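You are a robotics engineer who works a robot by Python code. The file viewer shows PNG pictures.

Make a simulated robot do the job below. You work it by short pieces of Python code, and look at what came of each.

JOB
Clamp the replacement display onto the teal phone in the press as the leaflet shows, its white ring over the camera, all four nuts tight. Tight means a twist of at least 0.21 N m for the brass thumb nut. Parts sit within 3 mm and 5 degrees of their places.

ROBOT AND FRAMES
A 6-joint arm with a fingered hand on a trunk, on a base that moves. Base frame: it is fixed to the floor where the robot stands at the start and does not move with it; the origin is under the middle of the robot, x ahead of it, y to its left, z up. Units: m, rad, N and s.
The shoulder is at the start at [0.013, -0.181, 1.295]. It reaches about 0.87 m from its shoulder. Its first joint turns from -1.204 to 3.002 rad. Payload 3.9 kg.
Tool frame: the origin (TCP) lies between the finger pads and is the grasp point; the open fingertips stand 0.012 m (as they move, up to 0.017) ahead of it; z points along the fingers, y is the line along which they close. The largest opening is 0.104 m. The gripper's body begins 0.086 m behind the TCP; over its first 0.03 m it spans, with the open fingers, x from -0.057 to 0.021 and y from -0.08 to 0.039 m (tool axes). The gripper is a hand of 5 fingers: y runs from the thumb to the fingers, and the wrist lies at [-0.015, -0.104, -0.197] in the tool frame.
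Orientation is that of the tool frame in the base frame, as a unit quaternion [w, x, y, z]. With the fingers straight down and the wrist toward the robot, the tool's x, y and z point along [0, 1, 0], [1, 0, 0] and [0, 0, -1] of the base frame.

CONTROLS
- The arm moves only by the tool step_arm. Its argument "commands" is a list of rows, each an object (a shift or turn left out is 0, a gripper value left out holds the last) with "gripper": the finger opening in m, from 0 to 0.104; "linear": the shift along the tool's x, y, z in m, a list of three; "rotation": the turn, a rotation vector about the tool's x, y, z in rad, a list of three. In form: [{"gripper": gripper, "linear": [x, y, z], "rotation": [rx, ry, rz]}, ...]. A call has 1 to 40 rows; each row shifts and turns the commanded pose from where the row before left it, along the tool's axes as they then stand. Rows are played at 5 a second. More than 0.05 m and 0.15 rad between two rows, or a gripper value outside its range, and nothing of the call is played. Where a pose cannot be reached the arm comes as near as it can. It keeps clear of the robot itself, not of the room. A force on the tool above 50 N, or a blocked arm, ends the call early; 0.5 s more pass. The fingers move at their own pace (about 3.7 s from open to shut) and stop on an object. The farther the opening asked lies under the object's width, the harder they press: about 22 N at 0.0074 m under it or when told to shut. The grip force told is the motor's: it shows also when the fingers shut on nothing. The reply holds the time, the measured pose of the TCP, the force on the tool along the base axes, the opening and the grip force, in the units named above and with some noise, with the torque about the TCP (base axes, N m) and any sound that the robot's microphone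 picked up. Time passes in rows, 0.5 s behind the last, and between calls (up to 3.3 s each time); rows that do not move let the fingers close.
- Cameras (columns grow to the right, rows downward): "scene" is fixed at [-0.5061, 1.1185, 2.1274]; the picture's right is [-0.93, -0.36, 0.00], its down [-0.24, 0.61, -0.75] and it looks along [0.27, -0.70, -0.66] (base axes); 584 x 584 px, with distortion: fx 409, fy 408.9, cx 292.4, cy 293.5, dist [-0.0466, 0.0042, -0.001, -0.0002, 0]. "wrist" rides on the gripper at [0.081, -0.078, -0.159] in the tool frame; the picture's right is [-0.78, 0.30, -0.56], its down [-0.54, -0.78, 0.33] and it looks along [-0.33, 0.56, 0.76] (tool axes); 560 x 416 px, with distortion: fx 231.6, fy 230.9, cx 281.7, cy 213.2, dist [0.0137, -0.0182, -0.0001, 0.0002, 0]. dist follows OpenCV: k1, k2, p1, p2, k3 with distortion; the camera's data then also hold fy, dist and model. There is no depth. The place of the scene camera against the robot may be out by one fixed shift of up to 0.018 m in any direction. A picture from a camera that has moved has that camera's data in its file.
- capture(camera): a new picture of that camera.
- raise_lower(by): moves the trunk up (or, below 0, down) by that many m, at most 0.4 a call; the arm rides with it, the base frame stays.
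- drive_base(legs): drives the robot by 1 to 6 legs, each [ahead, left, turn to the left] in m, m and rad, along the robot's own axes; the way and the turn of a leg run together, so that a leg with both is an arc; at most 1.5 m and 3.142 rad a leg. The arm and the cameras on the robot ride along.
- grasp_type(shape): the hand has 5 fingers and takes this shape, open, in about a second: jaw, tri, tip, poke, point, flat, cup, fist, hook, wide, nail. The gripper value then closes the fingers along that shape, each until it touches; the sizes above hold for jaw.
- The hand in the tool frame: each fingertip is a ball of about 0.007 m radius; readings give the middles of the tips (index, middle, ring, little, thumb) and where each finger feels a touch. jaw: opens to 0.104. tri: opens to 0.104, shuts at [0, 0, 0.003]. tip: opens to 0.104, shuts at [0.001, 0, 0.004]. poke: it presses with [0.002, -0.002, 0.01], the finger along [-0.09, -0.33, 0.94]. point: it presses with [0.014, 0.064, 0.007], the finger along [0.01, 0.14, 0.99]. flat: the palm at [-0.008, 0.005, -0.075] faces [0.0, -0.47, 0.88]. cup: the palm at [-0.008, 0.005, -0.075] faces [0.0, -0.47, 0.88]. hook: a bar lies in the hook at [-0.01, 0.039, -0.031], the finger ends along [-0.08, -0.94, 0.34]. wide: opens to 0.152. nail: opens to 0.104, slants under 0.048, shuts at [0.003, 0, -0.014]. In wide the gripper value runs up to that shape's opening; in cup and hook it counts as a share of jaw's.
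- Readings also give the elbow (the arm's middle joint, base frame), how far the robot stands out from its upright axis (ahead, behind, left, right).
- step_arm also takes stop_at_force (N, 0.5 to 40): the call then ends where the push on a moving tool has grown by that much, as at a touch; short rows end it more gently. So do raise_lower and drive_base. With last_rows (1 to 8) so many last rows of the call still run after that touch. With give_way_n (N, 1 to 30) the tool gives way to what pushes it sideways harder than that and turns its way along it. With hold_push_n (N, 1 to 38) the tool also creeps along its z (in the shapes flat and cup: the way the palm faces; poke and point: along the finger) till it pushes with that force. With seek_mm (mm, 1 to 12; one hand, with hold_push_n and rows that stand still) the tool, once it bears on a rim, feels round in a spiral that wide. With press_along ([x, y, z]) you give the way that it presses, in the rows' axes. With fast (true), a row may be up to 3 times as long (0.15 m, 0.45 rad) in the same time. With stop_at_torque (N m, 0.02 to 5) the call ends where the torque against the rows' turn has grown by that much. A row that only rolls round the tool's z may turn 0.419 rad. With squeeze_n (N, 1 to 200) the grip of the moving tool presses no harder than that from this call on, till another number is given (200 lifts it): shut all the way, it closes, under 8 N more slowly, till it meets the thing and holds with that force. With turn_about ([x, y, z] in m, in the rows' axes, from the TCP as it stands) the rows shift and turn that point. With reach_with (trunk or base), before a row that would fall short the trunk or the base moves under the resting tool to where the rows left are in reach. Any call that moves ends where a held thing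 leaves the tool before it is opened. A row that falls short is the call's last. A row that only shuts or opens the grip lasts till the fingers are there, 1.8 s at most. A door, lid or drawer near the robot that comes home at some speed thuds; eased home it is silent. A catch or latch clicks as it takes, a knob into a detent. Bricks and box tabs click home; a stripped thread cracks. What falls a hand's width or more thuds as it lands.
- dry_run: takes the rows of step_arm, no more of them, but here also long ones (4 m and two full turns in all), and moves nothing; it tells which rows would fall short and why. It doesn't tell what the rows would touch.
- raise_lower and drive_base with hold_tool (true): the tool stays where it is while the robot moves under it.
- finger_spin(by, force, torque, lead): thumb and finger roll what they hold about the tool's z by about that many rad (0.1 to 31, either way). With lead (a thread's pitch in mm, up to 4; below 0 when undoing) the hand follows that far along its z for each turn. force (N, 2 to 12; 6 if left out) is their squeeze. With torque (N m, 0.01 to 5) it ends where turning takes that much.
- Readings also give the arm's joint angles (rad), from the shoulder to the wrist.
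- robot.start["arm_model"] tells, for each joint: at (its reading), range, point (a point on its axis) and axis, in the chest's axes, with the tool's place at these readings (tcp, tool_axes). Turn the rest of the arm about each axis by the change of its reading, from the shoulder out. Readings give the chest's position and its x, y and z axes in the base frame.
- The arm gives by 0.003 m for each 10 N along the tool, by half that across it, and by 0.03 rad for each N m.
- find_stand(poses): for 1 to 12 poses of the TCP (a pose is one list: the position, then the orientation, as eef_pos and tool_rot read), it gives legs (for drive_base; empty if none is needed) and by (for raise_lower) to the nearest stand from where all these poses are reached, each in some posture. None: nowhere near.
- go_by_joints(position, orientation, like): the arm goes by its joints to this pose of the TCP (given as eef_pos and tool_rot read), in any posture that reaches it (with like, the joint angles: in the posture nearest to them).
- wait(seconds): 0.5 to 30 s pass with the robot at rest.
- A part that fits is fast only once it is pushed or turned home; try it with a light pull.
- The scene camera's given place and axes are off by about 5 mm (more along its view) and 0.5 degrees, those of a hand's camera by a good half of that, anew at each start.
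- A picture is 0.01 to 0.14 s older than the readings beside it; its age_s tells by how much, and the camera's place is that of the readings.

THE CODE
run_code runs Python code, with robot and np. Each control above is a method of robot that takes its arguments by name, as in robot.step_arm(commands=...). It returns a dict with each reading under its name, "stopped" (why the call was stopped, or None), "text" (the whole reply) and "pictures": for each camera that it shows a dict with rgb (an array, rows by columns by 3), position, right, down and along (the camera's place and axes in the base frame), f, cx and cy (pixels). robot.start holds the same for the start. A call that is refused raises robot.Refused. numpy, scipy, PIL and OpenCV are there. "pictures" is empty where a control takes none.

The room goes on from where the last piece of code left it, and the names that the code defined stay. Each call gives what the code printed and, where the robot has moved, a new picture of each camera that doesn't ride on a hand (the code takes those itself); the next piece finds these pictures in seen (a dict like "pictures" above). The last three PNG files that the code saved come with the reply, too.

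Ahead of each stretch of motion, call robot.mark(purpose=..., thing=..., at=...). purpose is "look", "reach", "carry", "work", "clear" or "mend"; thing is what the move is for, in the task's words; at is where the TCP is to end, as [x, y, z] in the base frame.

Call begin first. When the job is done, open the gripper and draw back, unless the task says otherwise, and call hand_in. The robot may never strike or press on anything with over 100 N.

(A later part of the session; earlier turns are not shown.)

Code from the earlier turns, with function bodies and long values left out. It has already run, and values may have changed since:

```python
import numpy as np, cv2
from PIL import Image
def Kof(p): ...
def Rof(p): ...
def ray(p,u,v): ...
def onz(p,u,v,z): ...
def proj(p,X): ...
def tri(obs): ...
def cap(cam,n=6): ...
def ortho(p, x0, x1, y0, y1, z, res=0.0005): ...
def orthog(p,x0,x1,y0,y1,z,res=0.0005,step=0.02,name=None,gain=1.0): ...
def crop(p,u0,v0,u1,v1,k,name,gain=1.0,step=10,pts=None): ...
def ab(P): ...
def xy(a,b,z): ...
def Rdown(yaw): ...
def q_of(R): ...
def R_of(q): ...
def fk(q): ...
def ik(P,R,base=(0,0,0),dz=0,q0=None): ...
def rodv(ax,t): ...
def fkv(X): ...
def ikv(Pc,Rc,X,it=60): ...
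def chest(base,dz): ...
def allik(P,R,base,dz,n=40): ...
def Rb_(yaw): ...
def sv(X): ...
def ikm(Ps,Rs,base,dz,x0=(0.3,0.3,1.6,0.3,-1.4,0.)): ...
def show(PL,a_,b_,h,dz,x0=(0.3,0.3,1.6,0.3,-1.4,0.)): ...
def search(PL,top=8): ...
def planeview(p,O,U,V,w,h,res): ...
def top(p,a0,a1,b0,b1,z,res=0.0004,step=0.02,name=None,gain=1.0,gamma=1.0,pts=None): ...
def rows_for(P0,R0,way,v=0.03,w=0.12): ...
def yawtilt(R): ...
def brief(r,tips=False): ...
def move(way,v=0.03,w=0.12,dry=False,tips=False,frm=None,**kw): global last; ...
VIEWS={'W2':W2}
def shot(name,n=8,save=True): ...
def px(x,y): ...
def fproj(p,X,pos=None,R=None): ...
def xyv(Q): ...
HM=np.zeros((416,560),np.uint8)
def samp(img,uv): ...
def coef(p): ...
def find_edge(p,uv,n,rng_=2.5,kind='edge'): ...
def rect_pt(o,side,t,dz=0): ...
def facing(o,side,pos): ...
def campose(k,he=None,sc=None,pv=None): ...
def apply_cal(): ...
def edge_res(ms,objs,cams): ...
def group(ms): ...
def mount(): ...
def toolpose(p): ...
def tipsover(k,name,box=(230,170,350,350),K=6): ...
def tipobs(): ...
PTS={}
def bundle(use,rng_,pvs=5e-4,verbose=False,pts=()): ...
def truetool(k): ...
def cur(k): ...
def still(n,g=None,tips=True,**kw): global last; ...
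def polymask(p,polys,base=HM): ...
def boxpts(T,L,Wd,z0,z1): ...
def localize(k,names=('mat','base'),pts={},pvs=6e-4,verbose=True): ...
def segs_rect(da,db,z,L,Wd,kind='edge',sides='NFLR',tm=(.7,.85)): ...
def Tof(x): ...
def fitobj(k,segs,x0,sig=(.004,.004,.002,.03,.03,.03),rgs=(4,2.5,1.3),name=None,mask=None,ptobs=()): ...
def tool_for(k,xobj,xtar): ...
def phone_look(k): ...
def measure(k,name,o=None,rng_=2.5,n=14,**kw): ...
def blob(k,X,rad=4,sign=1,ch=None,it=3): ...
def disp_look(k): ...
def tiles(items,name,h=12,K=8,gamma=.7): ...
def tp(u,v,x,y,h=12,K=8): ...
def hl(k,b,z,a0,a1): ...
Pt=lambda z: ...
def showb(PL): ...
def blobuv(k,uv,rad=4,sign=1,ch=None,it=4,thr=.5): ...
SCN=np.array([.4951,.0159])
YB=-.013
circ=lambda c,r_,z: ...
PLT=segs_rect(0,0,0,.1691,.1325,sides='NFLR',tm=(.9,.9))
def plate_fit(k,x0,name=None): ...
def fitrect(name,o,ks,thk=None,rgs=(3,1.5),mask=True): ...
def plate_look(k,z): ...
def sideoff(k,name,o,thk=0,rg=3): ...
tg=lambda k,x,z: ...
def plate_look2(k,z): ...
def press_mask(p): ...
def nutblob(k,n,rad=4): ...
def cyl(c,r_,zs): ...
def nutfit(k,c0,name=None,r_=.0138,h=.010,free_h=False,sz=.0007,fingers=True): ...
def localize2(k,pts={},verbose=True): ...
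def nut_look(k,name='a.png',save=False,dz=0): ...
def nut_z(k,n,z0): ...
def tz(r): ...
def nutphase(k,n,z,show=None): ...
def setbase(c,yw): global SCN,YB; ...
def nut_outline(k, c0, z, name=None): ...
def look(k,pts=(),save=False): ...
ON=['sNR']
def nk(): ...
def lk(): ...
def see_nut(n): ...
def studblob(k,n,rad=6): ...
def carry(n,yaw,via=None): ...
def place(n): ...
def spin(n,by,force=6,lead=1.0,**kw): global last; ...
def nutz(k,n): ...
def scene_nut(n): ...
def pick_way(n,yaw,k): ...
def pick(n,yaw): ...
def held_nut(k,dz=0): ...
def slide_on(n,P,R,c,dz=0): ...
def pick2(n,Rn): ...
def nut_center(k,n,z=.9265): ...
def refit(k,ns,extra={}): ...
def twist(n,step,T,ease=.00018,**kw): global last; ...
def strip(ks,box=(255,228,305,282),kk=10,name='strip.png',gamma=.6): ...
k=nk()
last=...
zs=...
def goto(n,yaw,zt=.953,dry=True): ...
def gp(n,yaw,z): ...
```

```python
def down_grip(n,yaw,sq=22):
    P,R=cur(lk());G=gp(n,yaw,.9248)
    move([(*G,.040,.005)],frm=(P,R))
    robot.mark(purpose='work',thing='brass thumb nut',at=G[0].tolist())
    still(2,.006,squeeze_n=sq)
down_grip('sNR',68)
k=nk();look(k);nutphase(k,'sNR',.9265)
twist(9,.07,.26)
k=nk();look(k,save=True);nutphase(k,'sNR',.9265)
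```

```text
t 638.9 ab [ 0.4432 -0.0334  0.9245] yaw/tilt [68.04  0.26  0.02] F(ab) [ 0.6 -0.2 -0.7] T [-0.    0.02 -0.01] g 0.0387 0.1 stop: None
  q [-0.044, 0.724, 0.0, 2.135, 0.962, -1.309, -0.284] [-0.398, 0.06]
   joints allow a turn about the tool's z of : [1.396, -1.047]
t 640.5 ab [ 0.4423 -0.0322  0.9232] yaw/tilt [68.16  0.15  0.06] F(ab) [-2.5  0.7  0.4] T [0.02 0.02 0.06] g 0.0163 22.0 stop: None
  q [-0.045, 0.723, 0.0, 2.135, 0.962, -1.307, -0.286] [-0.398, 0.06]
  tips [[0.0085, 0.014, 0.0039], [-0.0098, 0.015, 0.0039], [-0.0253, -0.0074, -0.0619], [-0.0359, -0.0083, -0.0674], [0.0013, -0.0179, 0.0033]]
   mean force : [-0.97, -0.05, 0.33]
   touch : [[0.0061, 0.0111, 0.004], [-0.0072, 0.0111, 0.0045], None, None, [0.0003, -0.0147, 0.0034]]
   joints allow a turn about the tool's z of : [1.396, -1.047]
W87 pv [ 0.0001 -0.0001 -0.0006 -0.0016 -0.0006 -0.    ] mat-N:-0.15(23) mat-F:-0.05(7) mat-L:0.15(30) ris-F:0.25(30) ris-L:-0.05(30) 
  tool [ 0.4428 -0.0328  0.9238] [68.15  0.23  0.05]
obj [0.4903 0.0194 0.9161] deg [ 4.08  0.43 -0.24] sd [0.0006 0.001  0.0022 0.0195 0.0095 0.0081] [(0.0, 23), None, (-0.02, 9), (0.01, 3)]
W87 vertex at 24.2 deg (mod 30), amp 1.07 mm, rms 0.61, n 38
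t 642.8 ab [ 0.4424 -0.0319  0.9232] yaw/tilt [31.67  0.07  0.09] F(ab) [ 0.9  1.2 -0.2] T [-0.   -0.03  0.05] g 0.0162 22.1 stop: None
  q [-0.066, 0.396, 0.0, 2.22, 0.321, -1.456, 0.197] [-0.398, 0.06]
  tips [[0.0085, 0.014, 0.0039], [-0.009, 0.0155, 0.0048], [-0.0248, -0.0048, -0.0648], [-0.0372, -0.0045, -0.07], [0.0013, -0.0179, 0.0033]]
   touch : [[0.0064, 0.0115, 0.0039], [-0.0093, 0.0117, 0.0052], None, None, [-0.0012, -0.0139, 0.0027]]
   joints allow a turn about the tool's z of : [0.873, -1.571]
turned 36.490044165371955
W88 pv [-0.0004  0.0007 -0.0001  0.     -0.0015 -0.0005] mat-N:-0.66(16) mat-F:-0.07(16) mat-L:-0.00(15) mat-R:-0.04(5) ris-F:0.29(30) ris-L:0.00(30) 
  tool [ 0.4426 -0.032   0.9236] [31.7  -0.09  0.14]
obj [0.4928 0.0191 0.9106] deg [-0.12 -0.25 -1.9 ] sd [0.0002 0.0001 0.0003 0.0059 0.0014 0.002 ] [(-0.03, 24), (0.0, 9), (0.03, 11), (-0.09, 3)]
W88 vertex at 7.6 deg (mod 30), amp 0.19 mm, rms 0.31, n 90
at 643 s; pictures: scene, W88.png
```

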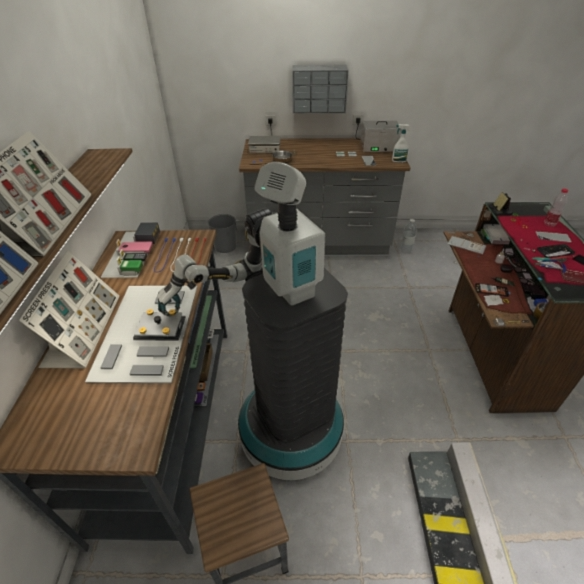

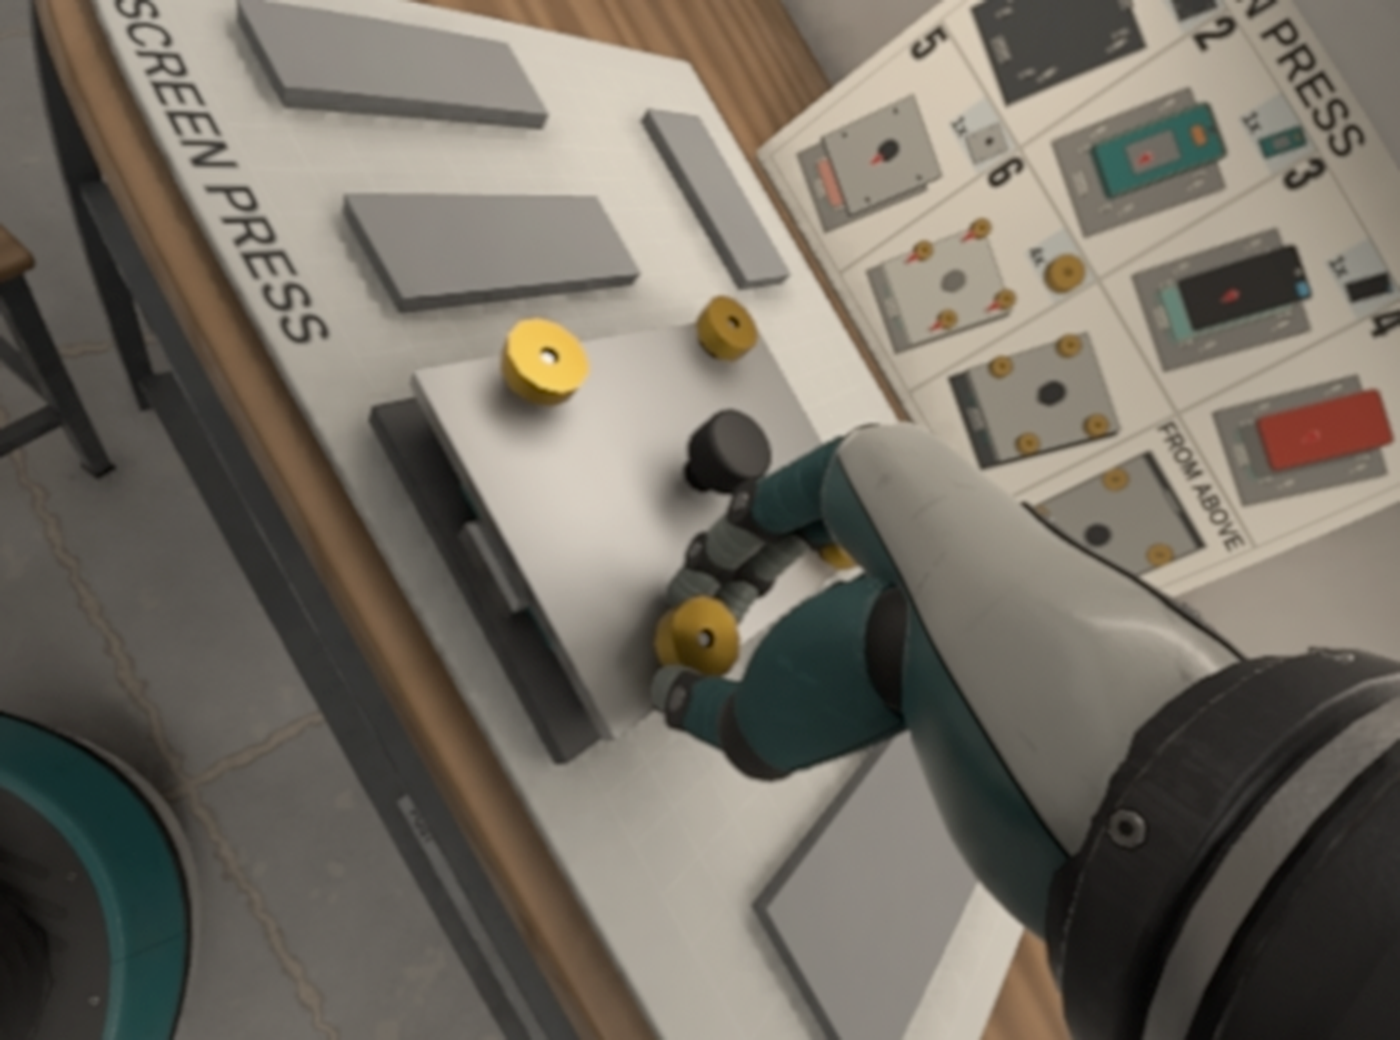

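```python
twist(11,.07,.22)
k=nk();look(k);nutphase(k,'sNR',.9265);strip(['W87','W88',k])
```

```text
t 645.4 ab [ 0.443  -0.0331  0.9239] yaw/tilt [-12.17  -0.16   0.05] F(ab) [ 0.3  2.9 -0.7] T [-0.02 -0.01  0.01] g 0.0164 22.4 stop: None
  q [0.059, -0.03, 0.0, 2.082, -0.436, -1.607, 0.579] [-0.398, 0.06]
  tips [[0.0085, 0.014, 0.0039], [-0.009, 0.0155, 0.0048], [-0.0248, -0.0048, -0.0648], [-0.0372, -0.0045, -0.07], [0.0013, -0.0179, 0.0033]]
   touch : [[0.0059, 0.0112, 0.0036], [-0.0082, 0.0119, 0.0039], None, None, [-0.0007, -0.0146, 0.003]]
   joints allow a turn about the tool's z of : [0.0, -2.443]
turned 43.83421021449199
W89 pv [ 0.     -0.0001  0.0009 -0.0008 -0.0004 -0.0013] mat-N:0.05(18) mat-F:-0.09(22) mat-R:0.01(3) ris-F:0.05(30) ris-L:0.00(16) 
  tool [ 0.4438 -0.0316  0.9235] [-12.12  -0.14   0.05]
obj [0.494  0.0195 0.905 ] deg [-0.46 -3.74 -2.24] sd [0.0001 0.0001 0.0003 0.0049 0.0034 0.0015] [(0.07, 22), (0.01, 19), (0.02, 12), (-0.59, 2)]
W89 vertex at 10.7 deg (mod 30), amp 0.22 mm, rms 0.66, n 85
at 645 s; pictures: scene, strip.png
```

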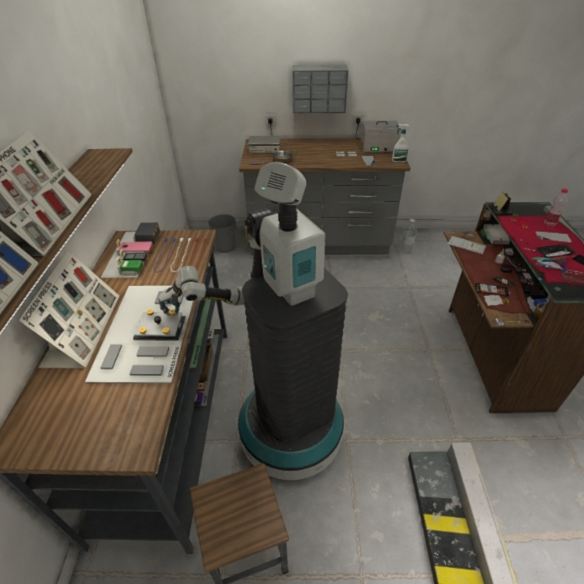

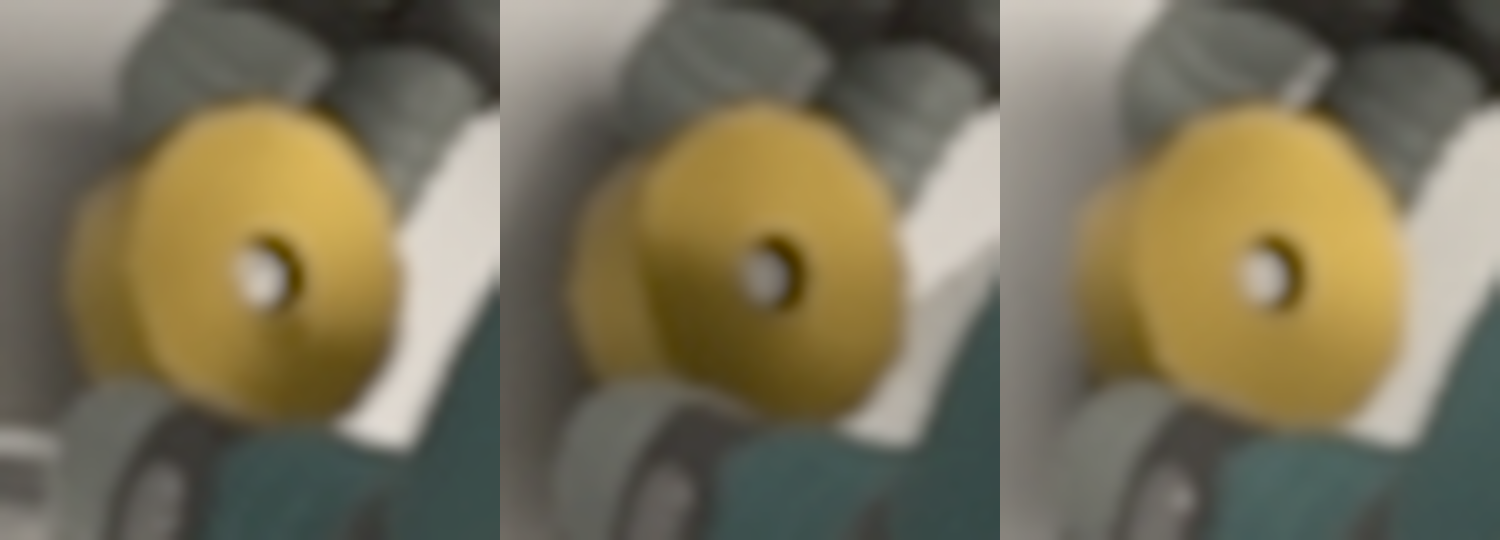

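```python
def showk(k): Image.fromarray((255*(VIEWS[k]['rgb']/255.)**0.8).astype(np.uint8)).resize((1400,1040),Image.LANCZOS).save(k+'.png')
showk('W89')
x=fitobj('W89',PLT,[*SCN,.911,0,0,YB],sig=(.003,.003,.003,.1,.1,.02),rgs=(2,1.3),mask=HM,name='fit.png')
for k in ['W80','W82','W83','W88','W89']:
    for n in ON:
        try:
            S=PTS[n];c0=nut_outline(k,S,.926);c1=nut_outline(k,S,.930);d=c1[:2]-c0[:2];t=(S[:2]-c0[:2])@d/(d@d);print(k,n,round(.926+.004*t,4),end='; ')
        except Exception as e: pass
    print()
```

```text
obj [0.4933 0.019  0.9083] deg [-0.14 -1.89 -2.  ] sd [0.0001 0.0001 0.0002 0.0036 0.0021 0.0012] [(-0.01, 21), (0.01, 24), (0.01, 16), (0.0, 6)]
W80 sNR 0.9241; W80 sFL 0.9273; W80 sNL 0.927; W80 sFR 0.9267; 
W82 sNR 0.9244; W82 sFL 0.927; W82 sNL 0.9268; W82 sFR 0.9272; 
W83 sNR 0.9273; W83 sFL 0.9273; W83 sNL 0.9271; W83 sFR 0.9261; 
W88 sNR 0.9281; W88 sFL 0.9268; W88 sNL 0.9269; 
W89 sNR 0.9262; W89 sFL 0.9274; W89 sNL 0.9278; W89 sFR 0.9273;
at 645 s; pictures: W89.png, fit.png
```

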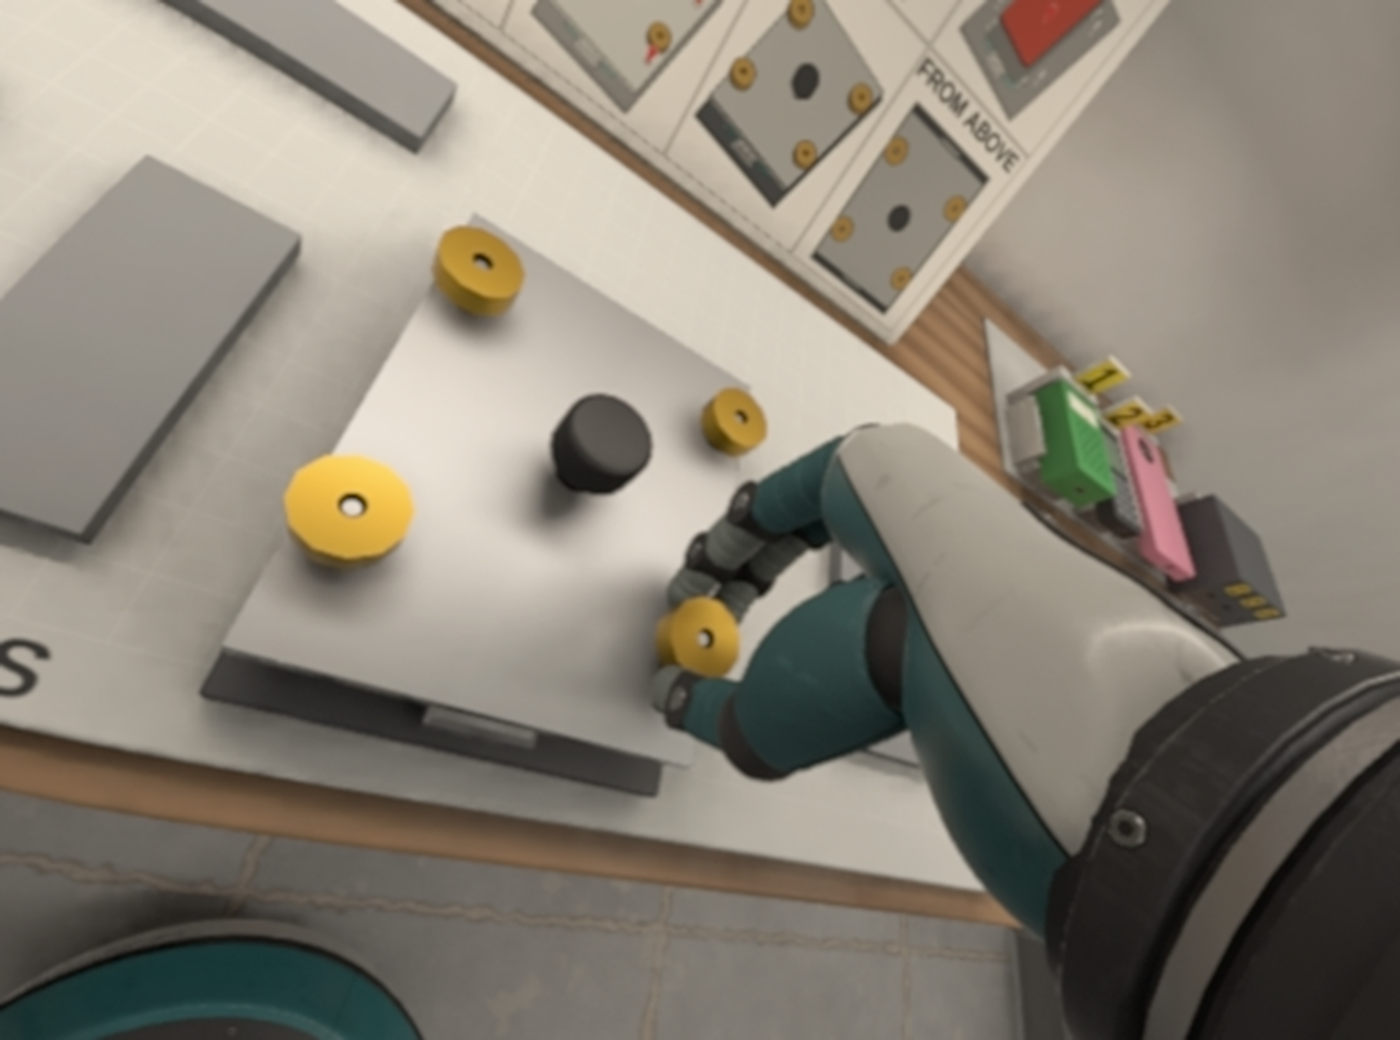

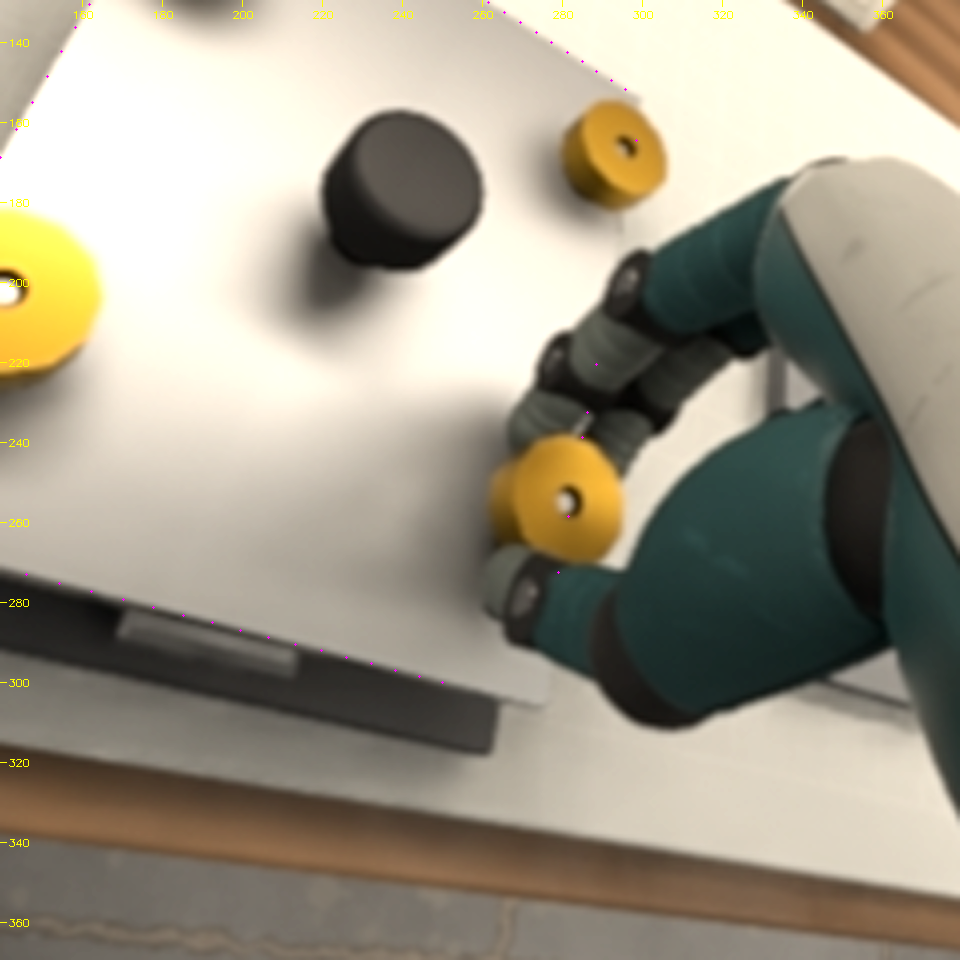

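```python
def restroke(n,yaw,sq=22):
    P,R=cur(lk());G=gp(n,yaw,.9246)
    rows=rows_for(P,R,[(*G,.036)],.03,.145);t=robot.dry_run(commands=rows)['text'];assert t.startswith('every row'),t
    robot.mark(purpose='work',thing='brass thumb nut',at=G[0].tolist())
    still(1,.036,tips=False)
    move([(*G,.036)],frm=(P,R),w=.145)
    still(2,.006,squeeze_n=sq)
restroke('sNR',80)
twist(12,.07,.26)
k=nk();look(k,save=True);nutphase(k,'sNR',.9265)
```

```text
t 646.9 ab [ 0.4442 -0.0327  0.9247] yaw/tilt [-12.26  -0.1   -0.05] F(ab) [-0.2 -0.2  0.1] T [ 0.01 -0.01  0.  ] g 0.0358 0.0 stop: None
  q [0.061, -0.031, 0.0, 2.084, -0.438, -1.609, 0.578] [-0.398, 0.06]
   mean force : [-0.15, 0.65, -0.42]
   joints allow a turn about the tool's z of : [0.0, -2.443]
t 649.8 ab [ 0.4436 -0.0349  0.9244] yaw/tilt [79.98  0.16 -0.28] F(ab) [ 0.2  0.  -0.2] T [ 0.02  0.01 -0.01] g 0.036 0.1 stop: None
  q [0.016, 0.754, 0.0, 2.073, 1.129, -1.37, -0.503] [-0.398, 0.06]
   joints allow a turn about the tool's z of : [1.745, -0.873]
t 651.4 ab [ 0.4439 -0.0341  0.924 ] yaw/tilt [79.98  0.19 -0.17] F(ab) [-0.7 -0.4  0.2] T [ 0.01 -0.   -0.02] g 0.0174 21.7 stop: None
  q [0.012, 0.754, 0.0, 2.073, 1.126, -1.365, -0.504] [-0.398, 0.06]
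  tips [[0.0108, 0.0166, 0.004], [-0.0089, 0.0173, 0.0039], [-0.0231, -0.0065, -0.0632], [-0.0366, -0.0067, -0.0682], [-0.0003, -0.0167, 0.0021]]
   mean force : [-0.31, 0.42, 0.18]
   touch : [[0.008, 0.0119, 0.0041], [-0.0062, 0.0128, 0.0034], None, None, [-0.0004, -0.0116, 0.0021]]
   joints allow a turn about the tool's z of : [1.745, -0.873]
t 654.3 ab [ 0.4429 -0.0342  0.9253] yaw/tilt [32.14 -0.09  0.07] F(ab) [-3.8  2.4  0. ] T [0.01 0.01 0.13] g 0.0163 22.0 stop: None
  q [-0.07, 0.414, 0.0, 2.222, 0.337, -1.45, 0.202] [-0.398, 0.06]
  tips [[0.0091, 0.0154, 0.0042], [-0.0079, 0.0169, 0.0037], [-0.0252, -0.0036, -0.0661], [-0.0376, -0.0049, -0.0712], [-0.0021, -0.0168, 0.0027]]
   touch : [[0.0067, 0.0126, 0.0046], [-0.0046, 0.0127, 0.0042], None, None, [-0.0018, -0.0125, 0.0031]]
   joints allow a turn about the tool's z of : [0.873, -1.571]
turned 47.8404421781161
W90 pv [-0.0003  0.0013 -0.0001 -0.0014 -0.001  -0.0008] mat-N:-0.14(17) mat-F:-0.01(15) mat-L:0.08(15) mat-R:-0.01(5) ris-F:0.54(30) ris-L:0.02(30) 
  tool [ 0.4427 -0.0333  0.9245] [32.19 -0.05  0.04]
obj [0.4927 0.0194 0.9107] deg [-0.25 -0.32 -1.86] sd [0.0002 0.0001 0.0003 0.0059 0.0014 0.0019] [(-0.04, 24), (-0.02, 9), (-0.02, 10), (-0.05, 3)]
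W90 vertex at 12.5 deg (mod 30), amp 0.02 mm, rms 0.73, n 86
at 654 s; pictures: scene, W90.png
```

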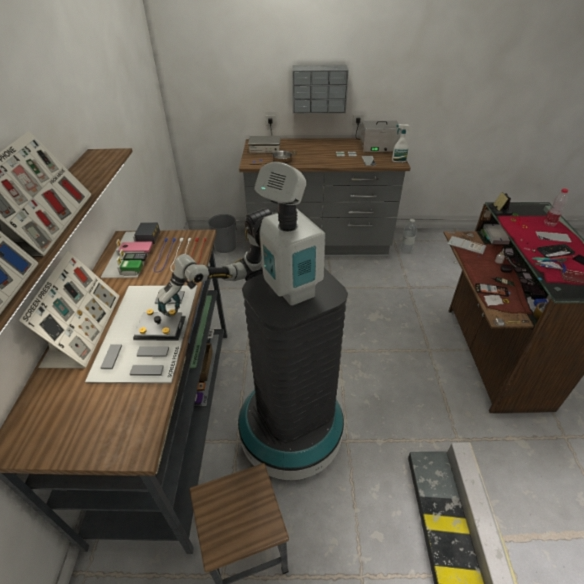

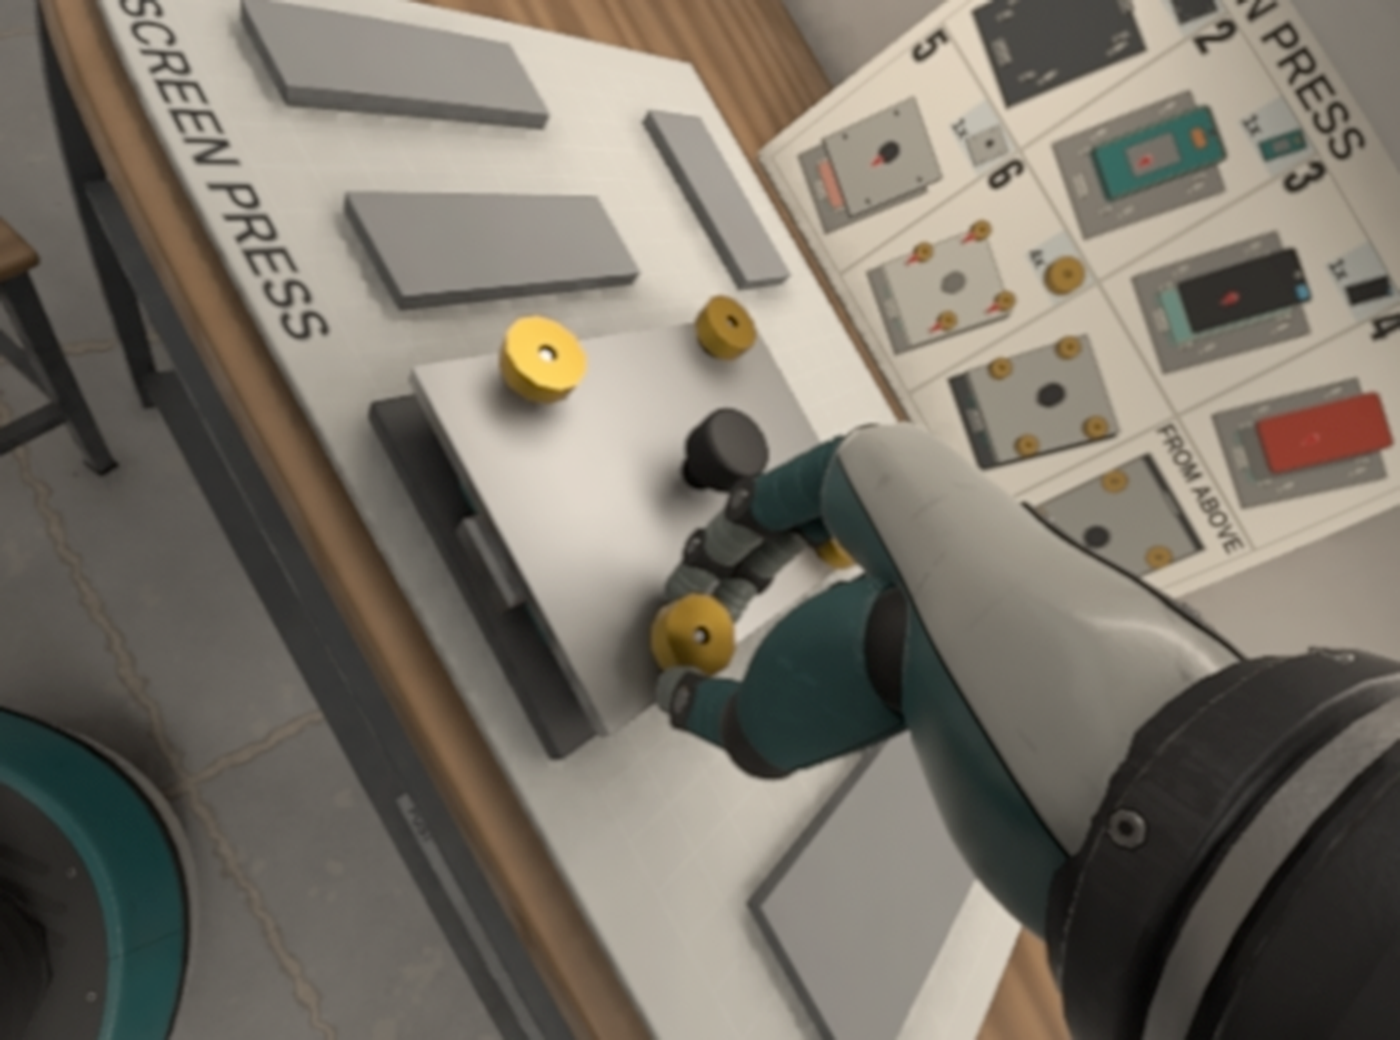

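```python
def hold(n=3):
    global last
    zs=[last['ft_torque'][2]]
    for i in range(n):
        last=robot.wait(seconds=.5);zs.append(last['ft_torque'][2])
        if 'sound' in last['text']: print(last['text'])
    print('Tz',zs,'mean %.3f'%np.mean(zs),'F',ab(last['mean force']).round(1))
twist(15,.05,.16)
k=nk();look(k);strip(['W90',k]);refit(k,ON)
if last['ft_torque'][2]>.2: hold(2)
```

```text
t 659.5 ab [ 0.443  -0.0324  0.9241] yaw/tilt [-1.71  0.03  0.16] F(ab) [-1.5  0.7  0.3] T [ 0.02 -0.01  0.23] g 0.0163 22.3 stop: stopped in row 13: the torque grew by the amount asked; the commanded pose is now the measured one
  q [0.023, 0.042, 0.0, 2.14, -0.279, -1.583, 0.464] [-0.398, 0.06]
  tips [[0.0099, 0.0141, 0.0046], [-0.0093, 0.0163, 0.0041], [-0.0252, -0.0036, -0.0661], [-0.0376, -0.0049, -0.0712], [-0.0004, -0.0161, 0.0016]]
   touch : [[0.0072, 0.012, 0.0041], [-0.0056, 0.0134, 0.0047], None, None, [-0.0009, -0.0119, 0.0026]]
   joints allow a turn about the tool's z of : [0.175, -2.269]
   stopped in row 13 : the torque grew by the amount asked; the commanded pose is now the measured one
turned 33.846908603900566
W91 pv [-0.0001 -0.0007  0.0001 -0.001  -0.0004  0.0008] mat-N:0.00(19) mat-F:-0.05(21) mat-R:0.04(3) ris-F:0.05(30) ris-L:0.00(30) 
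  tool [ 0.4427 -0.0324  0.924 ] [-1.72 -0.09  0.19]
obj [0.4944 0.0195 0.9073] deg [-0.35 -1.99 -2.18] sd [0.0001 0.0001 0.0002 0.0047 0.0017 0.0015] [(-0.01, 23), (0.01, 19), (0.06, 11), (-0.04, 3)]
W91 press [ 0.4941  0.0193 -0.0339] res mm [ 0.49  0.08 -0.26 -0.14  0.09  0.1  -0.31 -0.04 -0.01]
Tz [0.23, 0.26, 0.25] mean 0.247 F [0.2 0.1 0.1]
at 661 s; pictures: scene, strip.png
```

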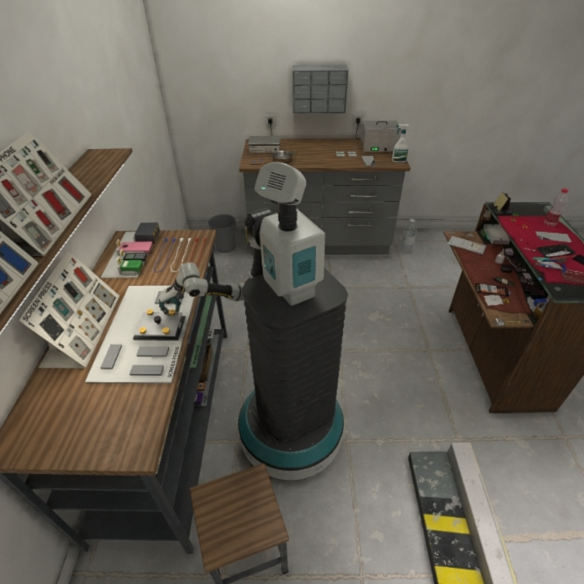

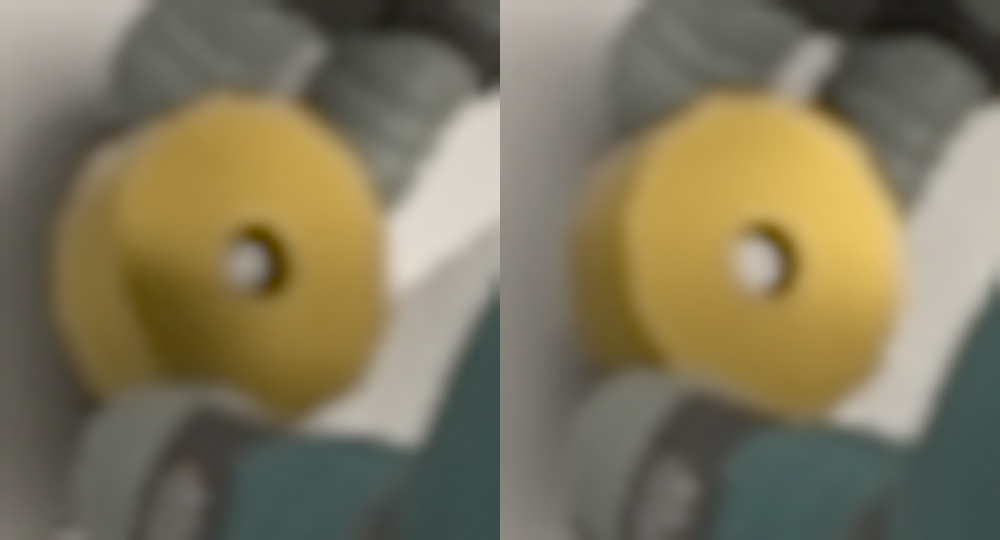

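```python
twist(4,.04,.08)
k=nk();look(k);strip(['W90','W91',k]);refit(k,ON);hold(2)
```

```text
t 661.7 ab [ 0.4428 -0.0319  0.9242] yaw/tilt [-5.49 -0.26 -0.02] F(ab) [0.  2.5 0.5] T [0.01 0.01 0.28] g 0.0171 22.0 stop: stopped in row 4: the torque grew by the amount asked; the commanded pose is now the measured one
  q [0.037, 0.01, 0.0, 2.121, -0.34, -1.595, 0.501] [-0.398, 0.06]
  tips [[0.0101, 0.0143, 0.0036], [-0.009, 0.0171, 0.004], [-0.0252, -0.0036, -0.0661], [-0.0376, -0.0049, -0.0712], [-0.0004, -0.0161, 0.0016]]
   touch : [[0.0069, 0.0117, 0.0034], [-0.0059, 0.0133, 0.0041], None, None, [0.0013, -0.012, 0.0016]]
   joints allow a turn about the tool's z of : [0.175, -2.269]
   stopped in row 4 : the torque grew by the amount asked; the commanded pose is now the measured one
turned 3.782484869321306
W92 pv [ 0.0006 -0.0007  0.0015 -0.0007  0.0003  0.    ] mat-N:0.05(19) mat-F:-0.10(23) ris-F:0.06(30) ris-L:0.01(26) 
  tool [ 0.4425 -0.0316  0.924 ] [-5.49 -0.21  0.07]
obj [0.4937 0.0191 0.9084] deg [-0.22 -1.55 -2.12] sd [0.0001 0.0001 0.0002 0.0048 0.0018 0.0013] [(-0.01, 22), (-0.01, 18), (-0.01, 11), (0.42, 2)]
W92 press [ 0.494   0.0194 -0.034 ] res mm [ 0.51 -0.01 -0.3  -0.12  0.2   0.09 -0.42  0.04 -0.02]
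Tz [0.28, 0.29, 0.29] mean 0.287 F [ 0.1  2.2 -0.1]
at 663 s; pictures: scene, strip.png
```

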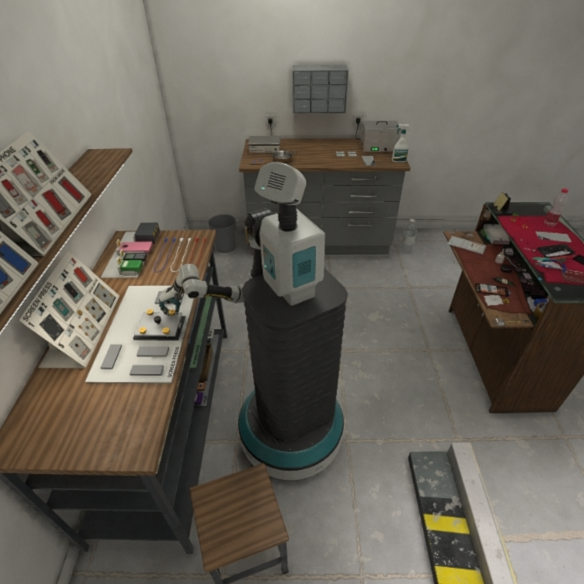

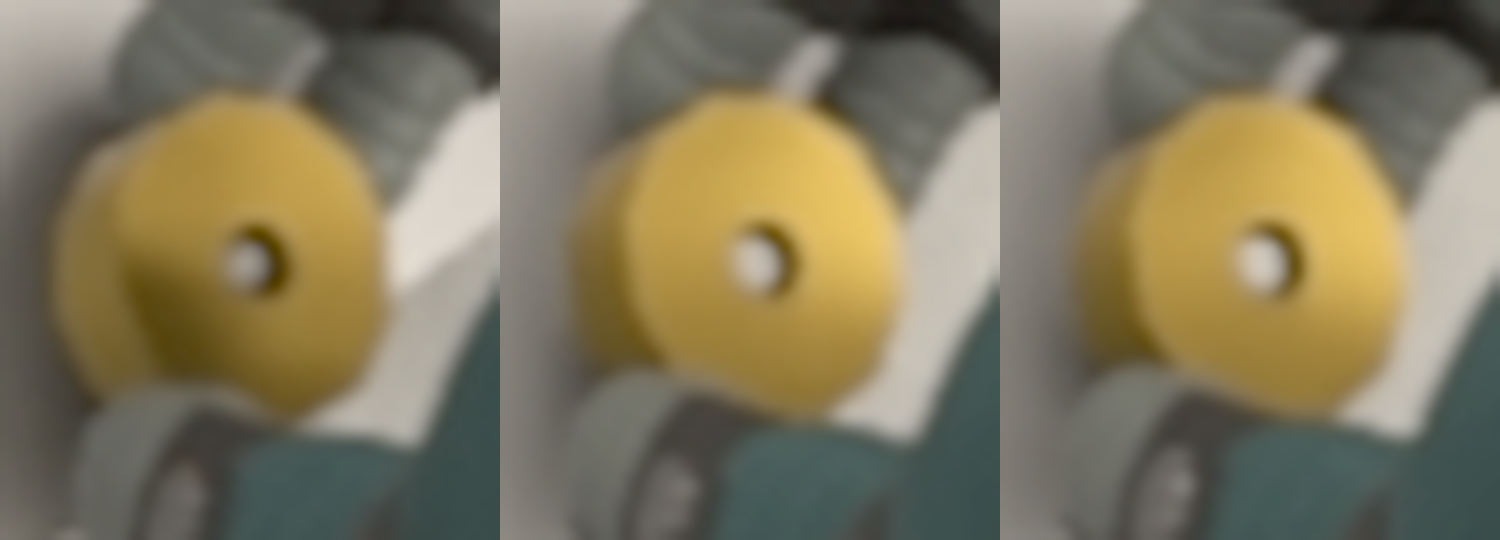

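```python
setbase([.4937,.0195],-.033)
goto('sFL',70,zt=.958)
```

```text
21 every row is in reach
t 664.2 ab [ 0.4427 -0.0323  0.9244] yaw/tilt [-5.97 -0.2  -0.12] F(ab) [ 0.2 -0.2  0.5] T [0.   0.01 0.  ] g 0.0449 0.2 stop: None
  q [0.04, 0.005, 0.0, 2.119, -0.351, -1.597, 0.504] [-0.398, 0.06]
   mean force : [-0.52, 0.79, -0.42]
   joints allow a turn about the tool's z of : [0.175, -2.269]
t 668.7 ab [0.545  0.0693 0.9425] yaw/tilt [69.19  0.02 -0.26] F(ab) [-0.1  0.2 -0.2] T [ 0.01 -0.02 -0.01] g 0.0451 0.1 stop: None
  q [0.49, 0.267, 0.0, 1.656, 0.658, -1.599, -0.56] [-0.398, 0.06]
   joints allow a turn about the tool's z of : [2.618, -0.873]
W93 pv [ 0.0003  0.0006 -0.0002  0.0006 -0.0012 -0.0004] mat-N:-0.09(8) mat-F:-0.06(8) mat-L:0.03(30) ris-F:0.15(30) ris-L:0.00(19) 
  tool [0.5452 0.0683 0.9437] [69.28  0.1  -0.31]
obj [0.4925 0.0177 0.9119] deg [ 1.03 -0.01 -1.88] sd [0.0002 0.0002 0.0004 0.0038 0.008  0.0013] [(-0.03, 21), (-0.01, 12), (-0.02, 12), None]
sFL [0.5428 0.0717] nut in tool [0.0036 0.0023 0.0222]
at 669 s; pictures: scene, W93.png
```

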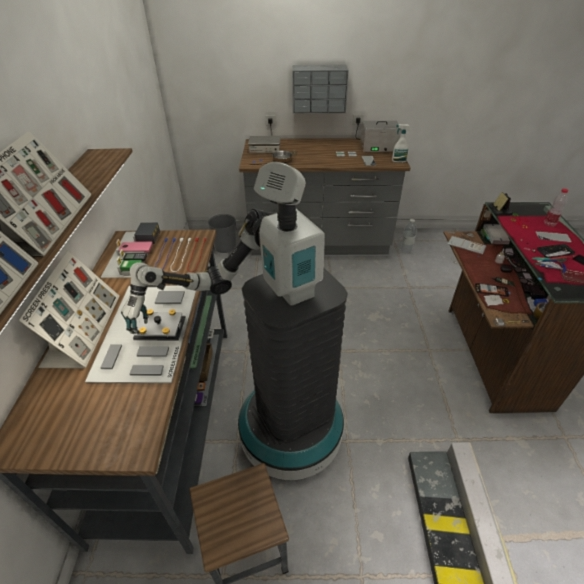

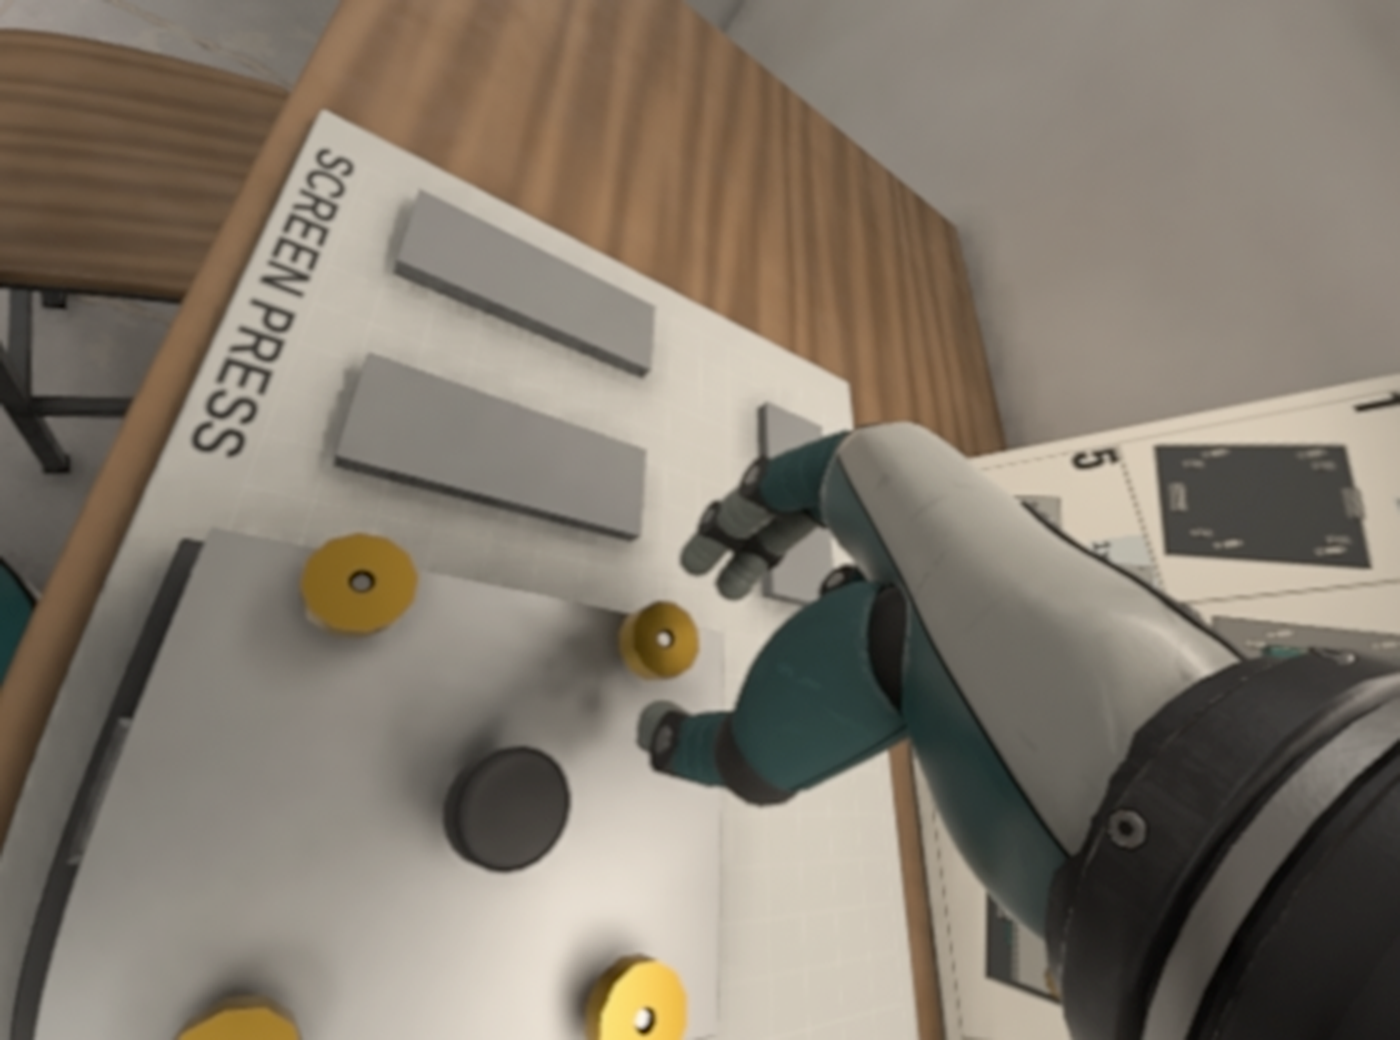

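```python
def gp(n,yaw,z): 
    S=PTS[n];R_=Rb_(yaw);return xy(S[0],S[1],z)-R_[:,1]*.0009,R_
down_grip('sFL',70)
k0=nk();look(k0);nutphase(k0,'sFL',.9265)
twist(7,.05,.30)
k=nk();look(k);nutphase(k,'sFL',.9265);strip([k0,k])
```

```text
t 669.9 ab [0.5428 0.0723 0.9243] yaw/tilt [70.33 -0.13  0.3 ] F(ab) [-0.1  0.8  0.1] T [ 0.01 -0.01  0.  ] g 0.0396 0.0 stop: None
  q [0.471, 0.257, 0.0, 1.621, 0.665, -1.557, -0.599] [-0.398, 0.06]
   joints allow a turn about the tool's z of : [2.793, -1.047]
t 671.5 ab [0.5424 0.0709 0.9224] yaw/tilt [70.22 -0.25 -0.03] F(ab) [-1.  -2.9 -0.4] T [-0.01 -0.01  0.02] g 0.0191 22.0 stop: None
  q [0.469, 0.257, 0.0, 1.621, 0.663, -1.559, -0.599] [-0.398, 0.06]
  tips [[0.0085, 0.0158, 0.0027], [-0.0103, 0.0157, 0.0029], [-0.024, -0.0066, -0.0631], [-0.0364, -0.0062, -0.0681], [-0.0005, -0.0172, 0.0031]]
   mean force : [-0.1, -1.9, -0.01]
   touch : [[0.0064, 0.0135, 0.0028], [-0.0058, 0.0125, 0.004], None, None, [0.0009, -0.0131, 0.0031]]
   joints allow a turn about the tool's z of : [2.793, -1.047]
W94 pv [ 0.0009  0.0013 -0.001  -0.0014 -0.0009 -0.0011] mat-N:-0.14(8) mat-F:-0.04(5) mat-L:0.11(30) ris-F:0.22(30) ris-L:-0.01(20) 
  tool [0.5422 0.0702 0.924 ] [70.25 -0.25  0.08]
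obj [0.4928 0.0175 0.9131] deg [ 0.31  0.3  -1.76] sd [0.0002 0.0002 0.0003 0.0055 0.0065 0.0014] [(-0.04, 20), (-0.0, 11), (0.0, 12), None]
W94 vertex at 17.1 deg (mod 30), amp 0.18 mm, rms 0.86, n 87
t 673.4 ab [0.5417 0.0712 0.9234] yaw/tilt [50.31 -0.2   0.12] F(ab) [-1.5 -1.3 -0.1] T [0.02 0.01 0.1 ] g 0.0188 22.0 stop: None
  q [0.403, 0.176, 0.0, 1.71, 0.393, -1.487, -0.293] [-0.398, 0.06]
  tips [[0.0088, 0.0161, 0.0042], [-0.0103, 0.0157, 0.0029], [-0.0245, -0.0036, -0.0653], [-0.0373, -0.0062, -0.07], [-0.0022, -0.017, 0.0027]]
   touch : [[0.0062, 0.013, 0.0034], [-0.0065, 0.0136, 0.0033], None, None, [-0.0015, -0.0122, 0.0032]]
   joints allow a turn about the tool's z of : [2.443, -1.396]
turned 19.908506713799277
W95 pv [ 0.      0.0009 -0.0005 -0.001  -0.0008 -0.0001] mat-N:-0.07(6) mat-F:-0.05(9) mat-L:0.00(25) ris-F:0.10(12) 
  tool [0.5413 0.0715 0.924 ] [50.32 -0.3   0.05]
obj [0.4932 0.0184 0.9134] deg [ 0.21  1.13 -1.51] sd [0.0004 0.0002 0.0014 0.0045 0.0206 0.0021] [(0.07, 11), (0.0, 11), (-0.01, 12), None]
W95 vertex at 0.2 deg (mod 30), amp 0.16 mm, rms 0.62, n 102
at 673 s; pictures: scene, strip.png
```

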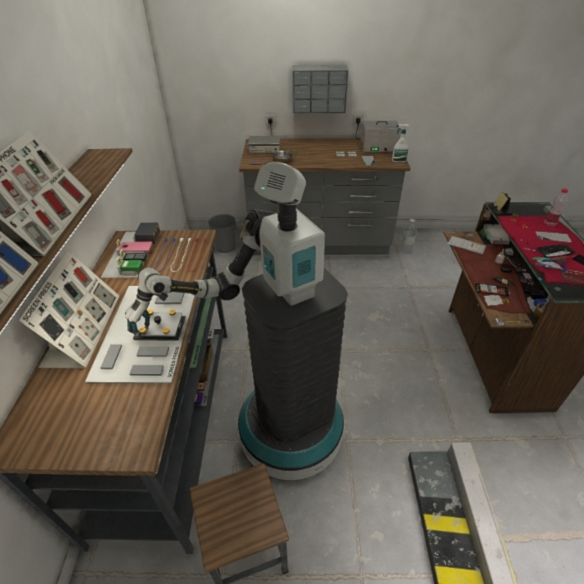

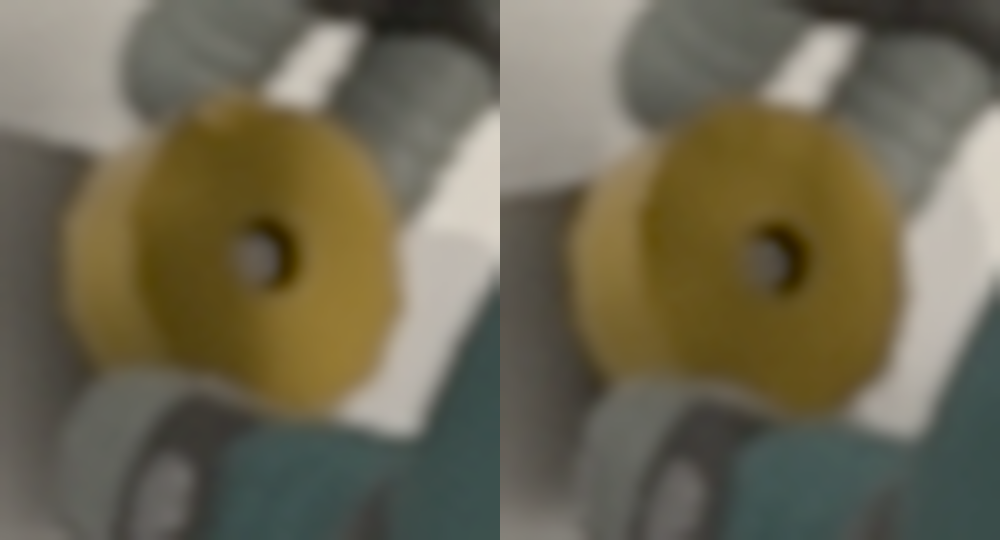

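```python
twist(20,.055,.21)
k=nk();look(k,save=True);nutphase(k,'sFL',.9265);strip(['W95',k]);refit(k,['sFL','sFR'])
if last['ft_torque'][2]>.2: hold(2)
```

```text
t 679.1 ab [0.542  0.0712 0.9234] yaw/tilt [-12.42  -0.21   0.15] F(ab) [-2.1 -1.8  0.2] T [-0.   -0.03  0.28] g 0.0188 21.5 stop: None
  q [0.428, -0.136, 0.0, 1.559, -0.546, -1.473, 0.661] [-0.398, 0.06]
  tips [[0.0074, 0.0175, 0.0028], [-0.0093, 0.016, 0.0023], [-0.0245, -0.0036, -0.0653], [-0.0373, -0.0062, -0.07], [-0.0022, -0.017, 0.0027]]
   touch : [[0.0062, 0.013, 0.0025], [-0.0068, 0.0118, 0.0026], None, None, [0.001, -0.012, 0.0015]]
   joints allow a turn about the tool's z of : [1.396, -2.618]
turned 62.72701921489502
W96 pv [ 0.0007  0.0007 -0.0009  0.0003 -0.0014 -0.0016] mat-F:-0.05(17) mat-L:-0.02(9) ris-N:0.01(30) ris-F:-0.00(30) ris-L:0.04(12) ris-R:0.27(22) 
  tool [0.5417 0.0724 0.9235] [-12.32  -0.22   0.24]
obj [0.4909 0.0219 0.9111] deg [-1.46  1.56 -2.52] sd [0.0014 0.0012 0.0018 0.0128 0.0123 0.0058] [None, (-0.03, 8), (-0.01, 18), (0.02, 7)]
W96 vertex at 12.0 deg (mod 30), amp 0.92 mm, rms 0.90, n 43
W96 press [ 0.4926  0.0208 -0.0014] res mm [ 0.01  2.53 -0.01 -2.53  0.09]
Tz [0.28, 0.21, 0.22] mean 0.237 F [-2.7 -1.6  0. ]
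at 680 s; pictures: scene, W96.png, strip.png
```

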